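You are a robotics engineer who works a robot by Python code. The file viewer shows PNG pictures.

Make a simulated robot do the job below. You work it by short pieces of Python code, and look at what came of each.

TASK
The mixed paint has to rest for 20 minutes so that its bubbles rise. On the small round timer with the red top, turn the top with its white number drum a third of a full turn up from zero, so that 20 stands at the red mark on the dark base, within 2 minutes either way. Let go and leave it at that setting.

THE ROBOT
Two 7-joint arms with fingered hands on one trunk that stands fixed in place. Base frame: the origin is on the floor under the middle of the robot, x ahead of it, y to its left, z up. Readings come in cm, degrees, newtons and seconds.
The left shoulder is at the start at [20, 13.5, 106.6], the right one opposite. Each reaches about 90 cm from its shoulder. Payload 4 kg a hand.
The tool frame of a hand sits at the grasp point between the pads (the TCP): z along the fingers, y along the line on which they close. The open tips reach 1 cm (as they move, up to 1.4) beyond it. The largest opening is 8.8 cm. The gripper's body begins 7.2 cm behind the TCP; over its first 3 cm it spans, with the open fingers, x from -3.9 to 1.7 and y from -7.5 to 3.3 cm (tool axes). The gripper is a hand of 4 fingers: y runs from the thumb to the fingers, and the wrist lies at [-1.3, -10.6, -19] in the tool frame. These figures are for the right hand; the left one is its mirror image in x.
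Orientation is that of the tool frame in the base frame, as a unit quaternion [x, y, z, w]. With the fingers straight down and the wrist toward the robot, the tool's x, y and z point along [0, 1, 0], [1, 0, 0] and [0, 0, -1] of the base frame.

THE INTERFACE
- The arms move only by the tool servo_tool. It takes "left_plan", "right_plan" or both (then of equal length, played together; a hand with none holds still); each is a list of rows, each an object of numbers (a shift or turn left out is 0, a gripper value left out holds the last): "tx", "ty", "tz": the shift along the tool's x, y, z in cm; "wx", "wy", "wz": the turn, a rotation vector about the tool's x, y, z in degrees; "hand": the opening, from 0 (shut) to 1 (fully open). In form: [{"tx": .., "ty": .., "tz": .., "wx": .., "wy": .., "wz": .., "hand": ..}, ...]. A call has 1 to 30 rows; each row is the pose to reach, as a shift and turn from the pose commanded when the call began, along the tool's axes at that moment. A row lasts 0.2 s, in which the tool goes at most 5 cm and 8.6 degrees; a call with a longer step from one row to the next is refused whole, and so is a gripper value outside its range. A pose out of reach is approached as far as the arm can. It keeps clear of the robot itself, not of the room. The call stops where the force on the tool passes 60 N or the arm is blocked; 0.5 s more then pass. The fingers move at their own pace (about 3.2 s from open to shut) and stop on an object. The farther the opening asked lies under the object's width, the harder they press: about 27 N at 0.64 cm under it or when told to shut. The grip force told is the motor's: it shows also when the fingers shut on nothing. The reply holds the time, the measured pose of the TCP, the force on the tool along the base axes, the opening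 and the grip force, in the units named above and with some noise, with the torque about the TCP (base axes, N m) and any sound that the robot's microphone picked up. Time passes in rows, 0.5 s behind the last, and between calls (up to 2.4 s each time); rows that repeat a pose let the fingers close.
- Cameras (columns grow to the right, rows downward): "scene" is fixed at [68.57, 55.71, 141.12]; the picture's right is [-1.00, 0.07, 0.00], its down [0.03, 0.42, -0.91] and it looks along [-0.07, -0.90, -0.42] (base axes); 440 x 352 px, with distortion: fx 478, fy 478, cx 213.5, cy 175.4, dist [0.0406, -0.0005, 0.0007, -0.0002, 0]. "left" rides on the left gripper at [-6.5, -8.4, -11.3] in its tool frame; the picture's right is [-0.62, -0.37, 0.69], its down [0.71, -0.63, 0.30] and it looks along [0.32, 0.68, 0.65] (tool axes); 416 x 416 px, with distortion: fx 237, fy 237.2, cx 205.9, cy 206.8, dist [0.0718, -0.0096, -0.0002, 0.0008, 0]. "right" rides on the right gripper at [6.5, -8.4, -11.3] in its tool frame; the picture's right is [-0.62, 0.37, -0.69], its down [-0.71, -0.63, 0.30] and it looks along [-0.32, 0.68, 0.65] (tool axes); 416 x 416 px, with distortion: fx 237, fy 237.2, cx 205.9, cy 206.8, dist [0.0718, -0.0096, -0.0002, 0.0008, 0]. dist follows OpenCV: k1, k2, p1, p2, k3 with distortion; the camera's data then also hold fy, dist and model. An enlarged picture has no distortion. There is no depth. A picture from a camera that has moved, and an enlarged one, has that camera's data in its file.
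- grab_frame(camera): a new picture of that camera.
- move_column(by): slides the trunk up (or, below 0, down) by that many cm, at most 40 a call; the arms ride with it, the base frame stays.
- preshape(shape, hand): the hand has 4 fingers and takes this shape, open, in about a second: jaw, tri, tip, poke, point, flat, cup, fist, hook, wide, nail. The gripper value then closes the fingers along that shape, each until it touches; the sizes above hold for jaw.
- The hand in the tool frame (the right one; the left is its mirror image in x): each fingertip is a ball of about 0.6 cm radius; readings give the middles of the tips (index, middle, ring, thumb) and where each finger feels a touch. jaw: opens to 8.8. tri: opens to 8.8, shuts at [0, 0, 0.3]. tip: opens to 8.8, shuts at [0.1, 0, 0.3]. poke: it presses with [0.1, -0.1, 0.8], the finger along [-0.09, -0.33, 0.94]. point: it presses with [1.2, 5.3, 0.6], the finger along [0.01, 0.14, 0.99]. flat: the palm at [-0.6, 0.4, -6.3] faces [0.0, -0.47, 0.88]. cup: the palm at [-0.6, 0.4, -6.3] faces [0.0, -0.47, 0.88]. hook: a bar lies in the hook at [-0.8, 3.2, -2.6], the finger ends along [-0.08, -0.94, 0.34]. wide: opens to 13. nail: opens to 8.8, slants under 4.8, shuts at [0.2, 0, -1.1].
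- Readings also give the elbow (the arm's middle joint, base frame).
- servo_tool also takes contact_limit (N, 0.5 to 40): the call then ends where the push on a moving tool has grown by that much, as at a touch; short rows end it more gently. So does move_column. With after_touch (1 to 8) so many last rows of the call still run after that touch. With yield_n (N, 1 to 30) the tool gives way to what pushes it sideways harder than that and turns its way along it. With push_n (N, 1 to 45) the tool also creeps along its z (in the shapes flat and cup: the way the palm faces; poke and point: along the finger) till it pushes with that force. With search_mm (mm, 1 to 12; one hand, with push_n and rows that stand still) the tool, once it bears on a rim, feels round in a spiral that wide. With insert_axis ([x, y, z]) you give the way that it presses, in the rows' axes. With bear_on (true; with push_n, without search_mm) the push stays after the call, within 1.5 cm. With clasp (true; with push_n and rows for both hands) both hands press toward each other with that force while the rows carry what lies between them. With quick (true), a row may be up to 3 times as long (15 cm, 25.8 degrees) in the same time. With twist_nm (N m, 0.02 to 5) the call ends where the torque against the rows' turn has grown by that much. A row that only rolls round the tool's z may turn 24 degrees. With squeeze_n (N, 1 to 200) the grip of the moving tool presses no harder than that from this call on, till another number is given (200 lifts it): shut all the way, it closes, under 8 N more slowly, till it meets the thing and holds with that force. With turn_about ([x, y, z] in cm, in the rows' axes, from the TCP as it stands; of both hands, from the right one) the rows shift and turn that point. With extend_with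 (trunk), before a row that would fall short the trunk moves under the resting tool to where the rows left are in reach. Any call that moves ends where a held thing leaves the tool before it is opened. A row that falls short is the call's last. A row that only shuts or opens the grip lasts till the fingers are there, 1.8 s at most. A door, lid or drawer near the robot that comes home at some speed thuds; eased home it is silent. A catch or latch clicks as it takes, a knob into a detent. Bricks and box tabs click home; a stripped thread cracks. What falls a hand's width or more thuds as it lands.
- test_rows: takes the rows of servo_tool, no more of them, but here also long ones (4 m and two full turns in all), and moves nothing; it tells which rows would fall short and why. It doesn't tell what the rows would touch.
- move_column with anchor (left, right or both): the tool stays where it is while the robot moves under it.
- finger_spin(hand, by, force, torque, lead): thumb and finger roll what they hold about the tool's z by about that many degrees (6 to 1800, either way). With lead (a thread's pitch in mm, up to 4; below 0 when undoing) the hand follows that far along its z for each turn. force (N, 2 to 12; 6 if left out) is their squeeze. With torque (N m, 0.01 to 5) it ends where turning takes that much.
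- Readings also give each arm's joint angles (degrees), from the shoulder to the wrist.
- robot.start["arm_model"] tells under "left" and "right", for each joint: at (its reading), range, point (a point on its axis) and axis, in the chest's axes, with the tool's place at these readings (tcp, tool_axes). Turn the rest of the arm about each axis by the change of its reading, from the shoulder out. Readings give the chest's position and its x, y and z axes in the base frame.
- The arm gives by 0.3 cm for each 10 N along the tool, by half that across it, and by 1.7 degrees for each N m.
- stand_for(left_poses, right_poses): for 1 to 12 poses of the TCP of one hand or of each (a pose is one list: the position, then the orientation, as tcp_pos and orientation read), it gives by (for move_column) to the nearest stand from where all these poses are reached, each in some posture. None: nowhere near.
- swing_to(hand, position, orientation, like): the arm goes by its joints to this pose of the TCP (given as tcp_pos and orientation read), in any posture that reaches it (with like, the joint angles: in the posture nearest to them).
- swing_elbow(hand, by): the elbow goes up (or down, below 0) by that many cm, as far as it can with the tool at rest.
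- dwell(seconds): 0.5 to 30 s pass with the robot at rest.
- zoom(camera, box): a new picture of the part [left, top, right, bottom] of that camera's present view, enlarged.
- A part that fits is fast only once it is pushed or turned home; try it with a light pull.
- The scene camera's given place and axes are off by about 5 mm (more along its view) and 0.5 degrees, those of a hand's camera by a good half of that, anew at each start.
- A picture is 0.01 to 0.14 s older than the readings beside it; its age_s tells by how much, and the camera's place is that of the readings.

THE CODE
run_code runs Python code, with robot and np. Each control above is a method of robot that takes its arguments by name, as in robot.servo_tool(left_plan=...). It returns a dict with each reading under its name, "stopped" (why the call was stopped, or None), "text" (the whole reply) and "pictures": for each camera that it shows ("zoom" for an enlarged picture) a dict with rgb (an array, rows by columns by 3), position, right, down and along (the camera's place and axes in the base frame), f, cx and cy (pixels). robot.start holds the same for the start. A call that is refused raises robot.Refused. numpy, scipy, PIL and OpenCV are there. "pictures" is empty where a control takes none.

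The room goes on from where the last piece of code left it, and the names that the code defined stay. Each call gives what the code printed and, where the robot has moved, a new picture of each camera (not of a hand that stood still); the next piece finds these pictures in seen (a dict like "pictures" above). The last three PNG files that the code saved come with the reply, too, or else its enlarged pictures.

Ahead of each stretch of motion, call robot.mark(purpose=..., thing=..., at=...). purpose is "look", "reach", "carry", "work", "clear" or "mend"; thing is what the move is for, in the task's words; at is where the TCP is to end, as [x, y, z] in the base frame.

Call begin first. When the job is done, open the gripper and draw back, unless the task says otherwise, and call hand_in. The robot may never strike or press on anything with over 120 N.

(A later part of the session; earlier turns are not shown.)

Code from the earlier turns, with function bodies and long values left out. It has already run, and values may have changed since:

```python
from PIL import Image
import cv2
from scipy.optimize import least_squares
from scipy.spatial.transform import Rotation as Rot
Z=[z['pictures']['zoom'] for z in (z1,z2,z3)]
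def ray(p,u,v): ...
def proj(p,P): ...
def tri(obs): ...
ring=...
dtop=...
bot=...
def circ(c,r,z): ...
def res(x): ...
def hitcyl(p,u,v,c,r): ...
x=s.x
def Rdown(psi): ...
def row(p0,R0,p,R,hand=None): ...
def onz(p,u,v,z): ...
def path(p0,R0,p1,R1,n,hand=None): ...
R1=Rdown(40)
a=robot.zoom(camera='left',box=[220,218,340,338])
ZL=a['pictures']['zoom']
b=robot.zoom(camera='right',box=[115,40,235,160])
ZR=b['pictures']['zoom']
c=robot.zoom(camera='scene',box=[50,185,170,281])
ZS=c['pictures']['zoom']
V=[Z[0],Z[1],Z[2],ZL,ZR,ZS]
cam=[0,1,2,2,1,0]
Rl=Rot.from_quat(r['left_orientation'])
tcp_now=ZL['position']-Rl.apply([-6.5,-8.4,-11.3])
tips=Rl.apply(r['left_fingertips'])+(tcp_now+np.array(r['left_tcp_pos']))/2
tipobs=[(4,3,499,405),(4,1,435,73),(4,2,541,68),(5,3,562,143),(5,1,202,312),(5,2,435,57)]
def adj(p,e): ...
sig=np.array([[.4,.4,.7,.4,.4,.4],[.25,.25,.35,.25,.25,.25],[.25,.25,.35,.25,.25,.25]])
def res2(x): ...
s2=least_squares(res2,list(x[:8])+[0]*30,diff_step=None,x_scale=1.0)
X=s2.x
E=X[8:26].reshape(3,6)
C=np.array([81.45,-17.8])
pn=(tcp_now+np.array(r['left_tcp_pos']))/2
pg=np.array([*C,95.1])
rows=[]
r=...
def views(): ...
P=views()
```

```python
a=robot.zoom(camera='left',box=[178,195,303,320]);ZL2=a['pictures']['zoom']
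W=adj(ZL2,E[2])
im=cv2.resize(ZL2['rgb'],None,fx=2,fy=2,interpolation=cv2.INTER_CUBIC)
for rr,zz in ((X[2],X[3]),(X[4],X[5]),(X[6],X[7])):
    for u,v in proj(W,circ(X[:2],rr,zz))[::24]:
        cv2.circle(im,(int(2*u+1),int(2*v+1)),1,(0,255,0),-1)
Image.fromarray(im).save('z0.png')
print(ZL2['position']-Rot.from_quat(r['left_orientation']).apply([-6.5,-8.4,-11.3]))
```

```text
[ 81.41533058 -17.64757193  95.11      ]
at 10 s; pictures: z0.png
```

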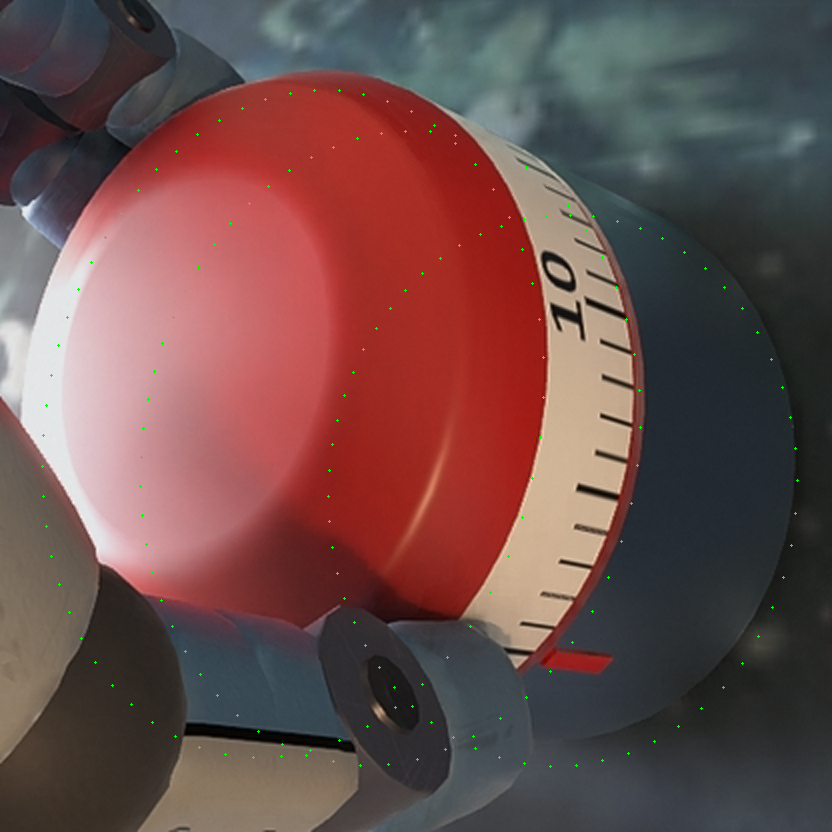

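```python
robot.mark(purpose='work',thing='red top of the timer',at=[81.4,-17.7,95.0])
rows=[{'wz':float(w)} for w in (0,0,0,0,2,6,11,16,20,22)]
r=robot.servo_tool(left_plan=rows,push_n=10,turn_about=[-0.1,0.05,0]);print(r['text'])
def yaw(r):
    y=Rot.from_quat(r['left_orientation']).apply([0,1,0]);return np.degrees(np.arctan2(y[1],y[0]))
print(yaw(r))
P0=P;P=views()
```

```text
time_s: 12.0
left_tcp_pos: [81.55, -17.57, 95.17]
left_orientation: [0.587, 0.81, 0.0, 0.001]
left_ft_force: [-1.6, 0.7, 9.0]
left_moment: [-0.02, 0.09, 0.05]
left_grip_width: 4.9
left_grasp_force: 21.9
left_shape: tri
left_fingertips: [[-0.73, 3.35, 0.33], [0.76, 3.32, 0.34], [2.17, -0.38, -5.52], [-0.13, -3.31, 0.19]]
left_touch: [[-0.7, 3.06, 0.31], [0.65, 2.99, 0.3], -, [-0.23, -2.93, 0.25]]
left_joint angles: [-19.2, 55.1, 27.6, 65.9, -66.7, 55.1, 87.1]
left_elbow: [49.27, 1.55, 124.71]
right_tcp_pos: [50.39, -28.97, 111.85]
right_orientation: [0.707, 0.707, 0.0, -0.001]
right_ft_force: [1.1, -1.1, 0.3]
right_moment: [0.03, -0.03, 0.02]
right_grip_width: 8.77
right_grasp_force: 0.1
right_shape: jaw
right_fingertips: [[0.52, 5.02, 0.24], [-0.91, 5.01, 0.29], [-2.3, 5.02, -0.03], [0.02, -5.0, 0.11]]
right_joint angles: [22.2, -12.7, -15.1, 130.6, 32.6, 35.8, -60.3]
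right_elbow: [15.51, -12.63, 142.3]
left joints allow a turn about the tool's z of: [110.0, -40.0]
trunk travel left (down, up): [-52.1, 24.9]
chest position: [20.14, -0.09, 106.98]
chest axes: [[1.0, -0.0001, -0.0011], [0.0001, 1.0, 0.0002], [0.0011, -0.0002, 1.0]]
18.1390165457467
at 12 s; pictures: scene, left, z0.png, z1.png, z2.png
```

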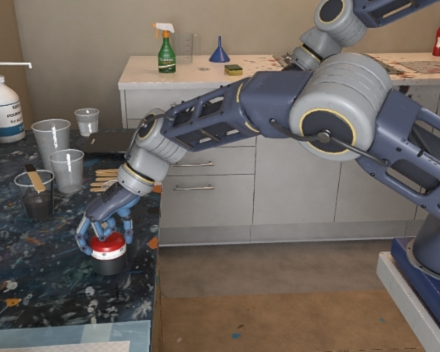

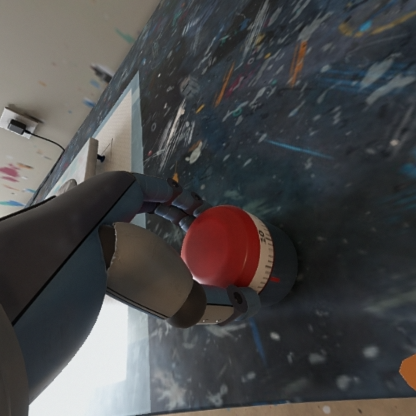

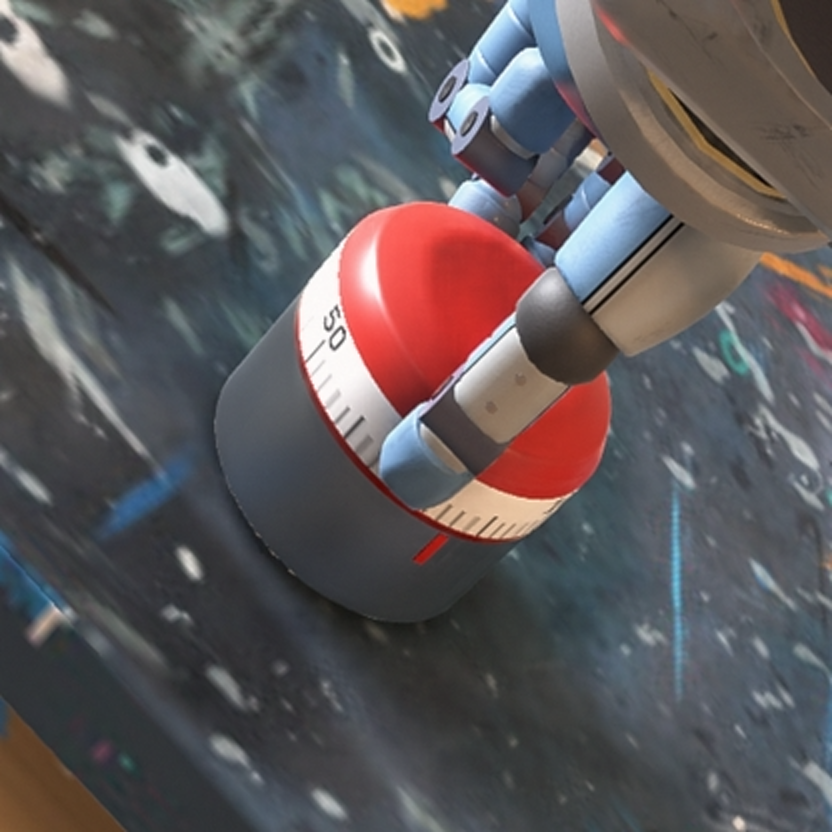

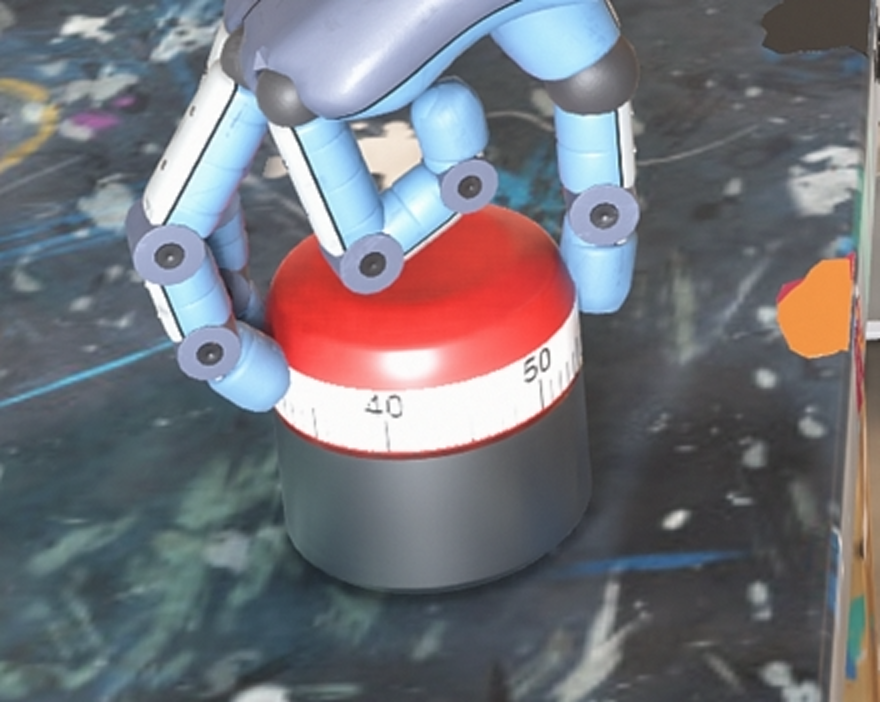

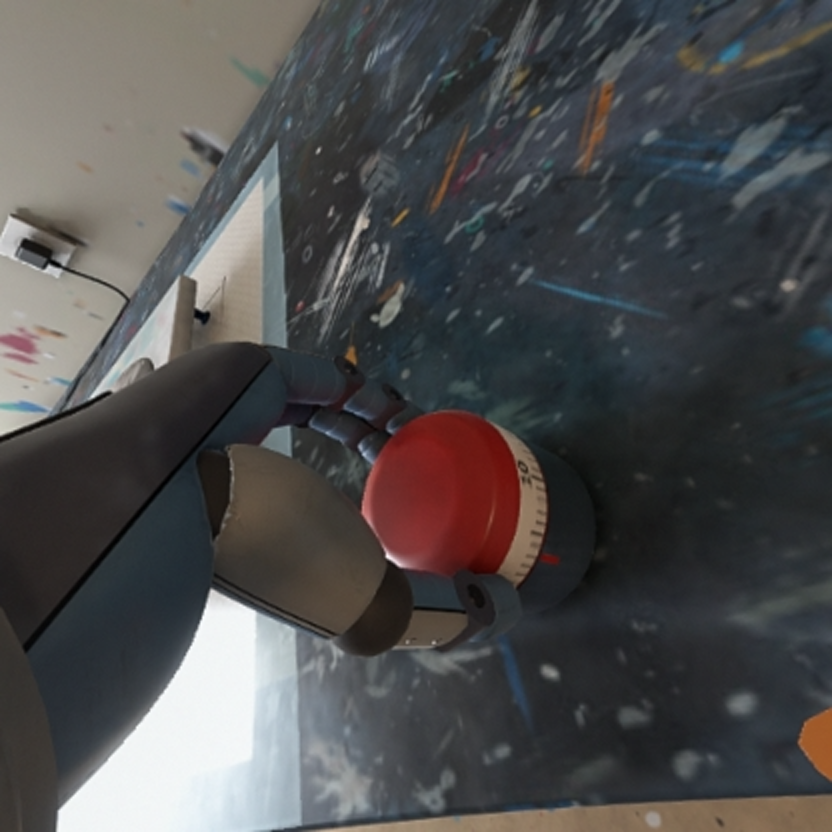

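```python
ws=np.cumsum([2,4]+[6]*12+[5,5,4,4,3,1]);print(ws)
rows=[{'wz':float(w)} for w in ws]
t=robot.test_rows(left_plan=rows)['text'];print(t)
if 'every row' in t:
    robot.mark(purpose='work',thing='red top of the timer',at=[81.5,-17.7,95.1])
    r=robot.servo_tool(left_plan=rows,push_n=10,turn_about=[-0.1,0.05,0]);print(r['text']);print(yaw(r))
    P=views()
```

```text
[  2   6  12  18  24  30  36  42  48  54  60  66  72  78  83  88  92  96
  99 100]
every row is in reach
left fingertips at the last pose, as now bent (base frame): [[81.2, -21.1, 94.2], [82.7, -20.8, 94.2], [83.5, -16.9, 100.0], [80.9, -14.3, 94.3]]
time_s: 16.4
left_tcp_pos: [81.71, -17.65, 95.13]
left_orientation: [0.997, 0.072, 0.003, 0.002]
left_ft_force: [-0.1, -0.1, 11.1]
left_moment: [0.12, 0.03, 0.03]
left_grip_width: 4.89
left_grasp_force: 22.3
left_shape: tri
left_fingertips: [[-0.73, 3.35, 0.33], [0.76, 3.32, 0.34], [2.17, -0.38, -5.52], [-0.05, -3.31, 0.13]]
left_touch: [[-0.72, 3.01, 0.32], [0.73, 3.06, 0.35], -, [0.05, -2.96, 0.22]]
left_joint angles: [4.2, 77.6, 76.9, 49.2, -46.7, 60.1, -45.9]
left_elbow: [55.52, 12.29, 113.61]
right_tcp_pos: [50.39, -28.96, 111.86]
right_orientation: [0.707, 0.707, 0.0, -0.001]
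right_ft_force: [0.9, -0.5, 0.1]
right_moment: [0.01, -0.01, 0.01]
right_grip_width: 8.77
right_grasp_force: 0.1
right_shape: jaw
right_fingertips: [[0.52, 5.02, 0.24], [-0.91, 5.01, 0.29], [-2.3, 5.02, -0.03], [0.02, -5.0, 0.11]]
right_joint angles: [22.2, -12.7, -15.2, 130.6, 32.6, 35.8, -60.3]
right_elbow: [15.51, -12.63, 142.3]
left joints allow a turn about the tool's z of: [10.0, -140.0]
trunk travel left (down, up): [-52.1, 24.9]
chest position: [20.15, -0.07, 106.98]
chest axes: [[1.0, 0.0, -0.0012], [0.0, 1.0, 0.0001], [0.0012, -0.0001, 1.0]]
-81.73964491368932
at 16 s; pictures: scene, left, z0.png, z1.png, z2.png
```

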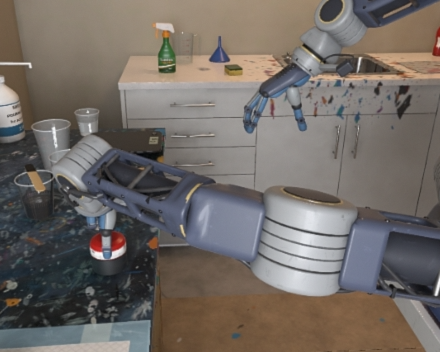

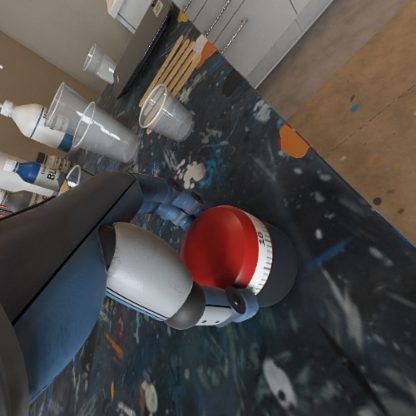

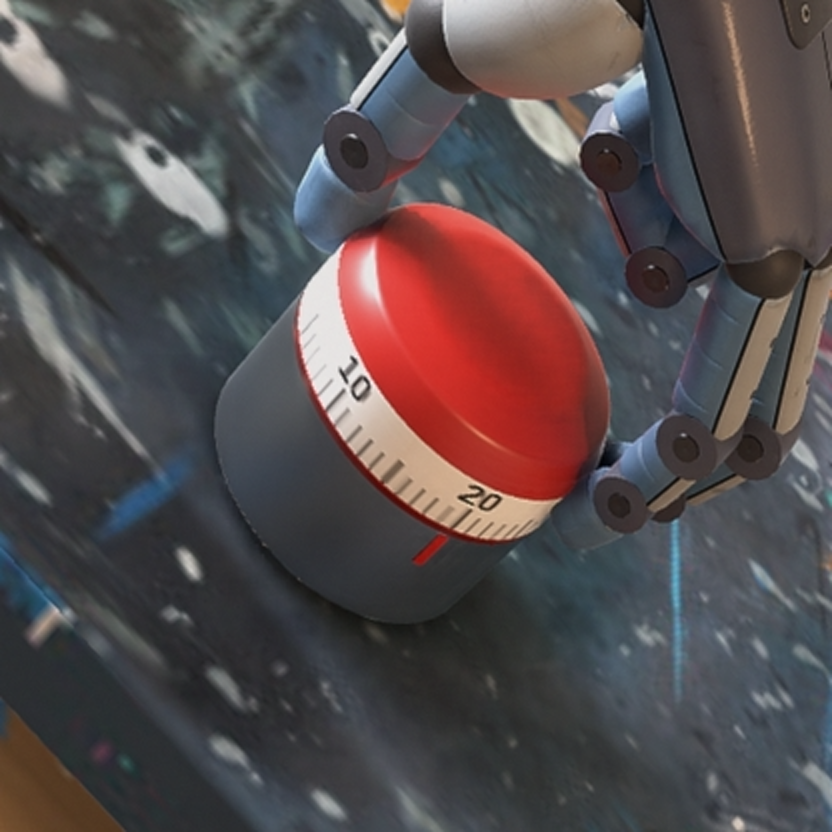

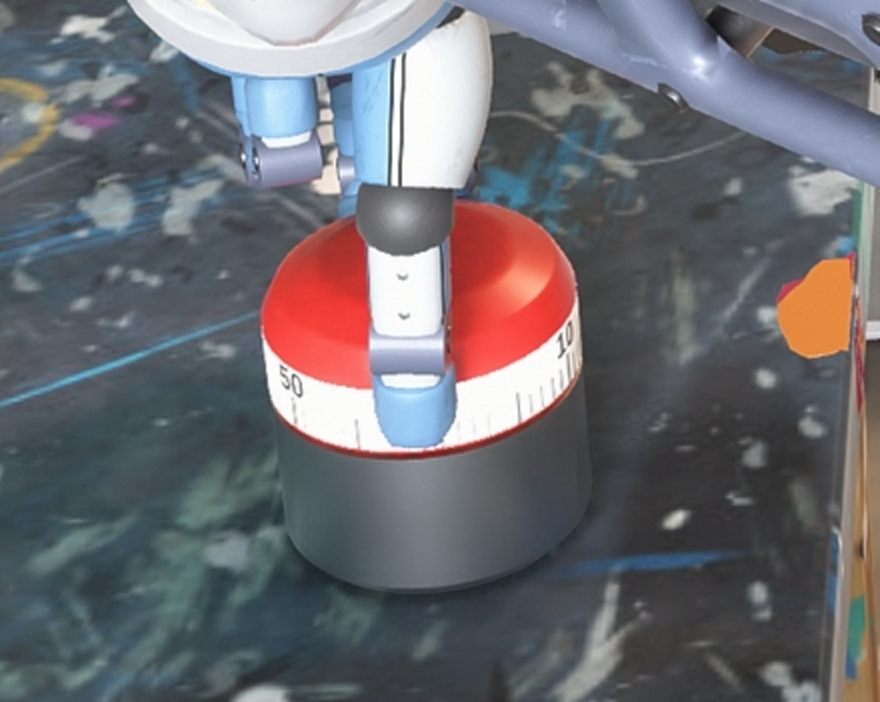

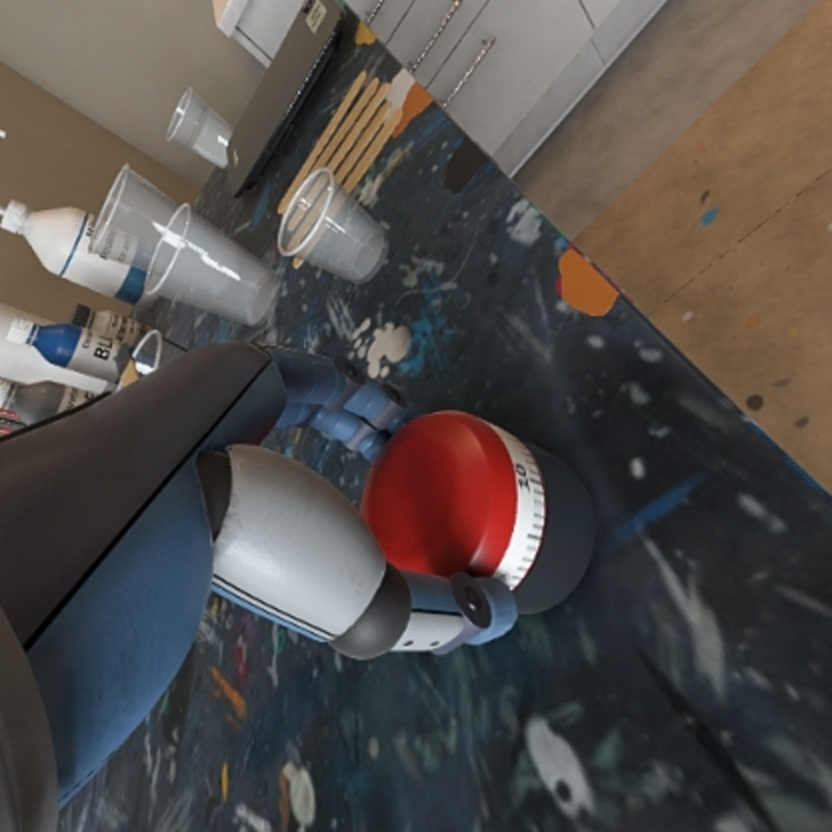

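```python
pe=np.array([70.,-8.,108.])
robot.mark(purpose='clear',thing='red top of the timer',at=list(map(float,pe)))
r=robot.servo_tool(left_plan=[{'hand':0.92}]);print(r['left_fingertips'],r.get('left_touch'),r['left_tcp_pos'],r['left_ft_force'],r['left_grip_width'])
if r['left_grip_width']>7.2:
    p0=np.array(r['left_tcp_pos']);R0=Rot.from_quat(r['left_orientation']);ps=yaw(r)
    B=[p0,p0+[0,0,8],p0+[0,0,12],pe];rows=[];n=12
    for i in range(1,n+1):
        s=(1-np.cos(np.pi*i/n))/2
        p=(1-s)**3*B[0]+3*s*(1-s)**2*B[1]+3*s*s*(1-s)*B[2]+s**3*B[3]
        rows.append(row(p0,R0,p,Rdown(ps+28*s**3)))
    t=robot.test_rows(left_plan=rows)['text'];print(t)
    if 'every row' in t:
        r=robot.servo_tool(left_plan=rows);print(r['text'])
z=robot.zoom(camera='right',box=[122,68,192,138])['pictures']['zoom']
Image.fromarray(cv2.resize(z['rgb'],None,fx=2,fy=2,interpolation=cv2.INTER_CUBIC)).save('z0.png')
```

```text
[[-0.68, 4.6, 0.34], [0.68, 4.7, 0.3], [2.11, -0.6, -4.71], [0.03, -4.68, 0.17]] None [81.71, -17.66, 95.15] [-0.5, -0.7, 1.2] 7.95
every row is in reach
left fingertips at the last pose, as now bent (base frame): [[72.1, -12.1, 107.1], [73.3, -11.4, 107.1], [71.4, -6.3, 112.1], [67.2, -4.2, 107.2]]
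time_s: 21.2
left_tcp_pos: [69.86, -7.91, 107.39]
left_orientation: [0.951, 0.308, -0.002, -0.003]
left_ft_force: [-0.3, 0.0, -0.2]
left_moment: [-0.01, 0.01, -0.01]
left_grip_width: 7.93
left_grasp_force: 0.1
left_shape: tri
left_fingertips: [[-0.68, 4.6, 0.34], [0.68, 4.7, 0.3], [2.06, -0.6, -4.64], [0.03, -4.68, 0.17]]
left_joint angles: [34.0, 45.0, 77.8, 98.1, -44.5, 39.1, -1.4]
left_elbow: [43.61, 25.25, 131.6]
right_tcp_pos: [50.4, -28.94, 111.85]
right_orientation: [0.707, 0.707, 0.0, -0.001]
right_ft_force: [-0.4, 0.2, -1.0]
right_moment: [-0.02, -0.01, -0.02]
right_grip_width: 8.77
right_grasp_force: 0.1
right_shape: jaw
right_fingertips: [[0.52, 5.02, 0.24], [-0.91, 5.01, 0.29], [-2.3, 5.02, -0.03], [0.02, -5.0, 0.11]]
right_joint angles: [22.2, -12.7, -15.2, 130.7, 32.7, 35.7, -60.4]
right_elbow: [15.51, -12.63, 142.3]
left joints allow a turn about the tool's z of: [100.0, -170.0]
trunk travel left (down, up): [-52.1, 24.9]
chest position: [20.06, -0.02, 106.96]
chest axes: [[1.0, 0.0001, -0.0013], [-0.0001, 1.0, 0.0001], [0.0013, -0.0001, 1.0]]
at 21 s; pictures: scene, left, z0.png
```

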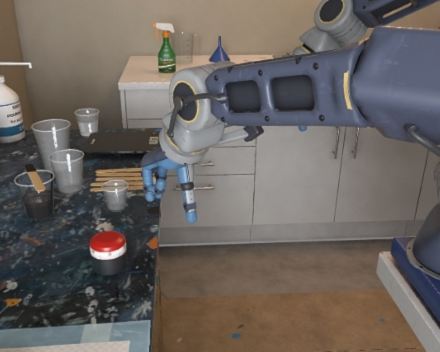

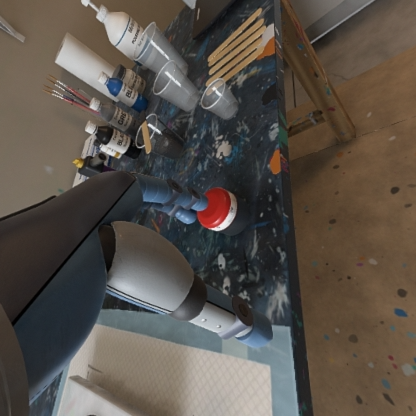

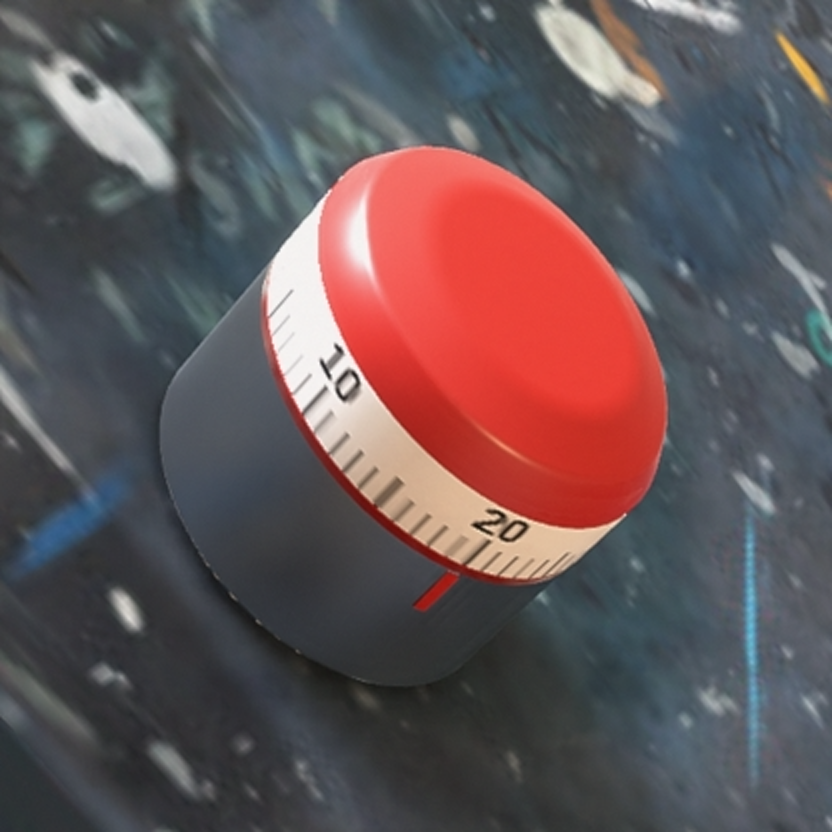

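Request:
hand_in()

```text
Handed in.
```

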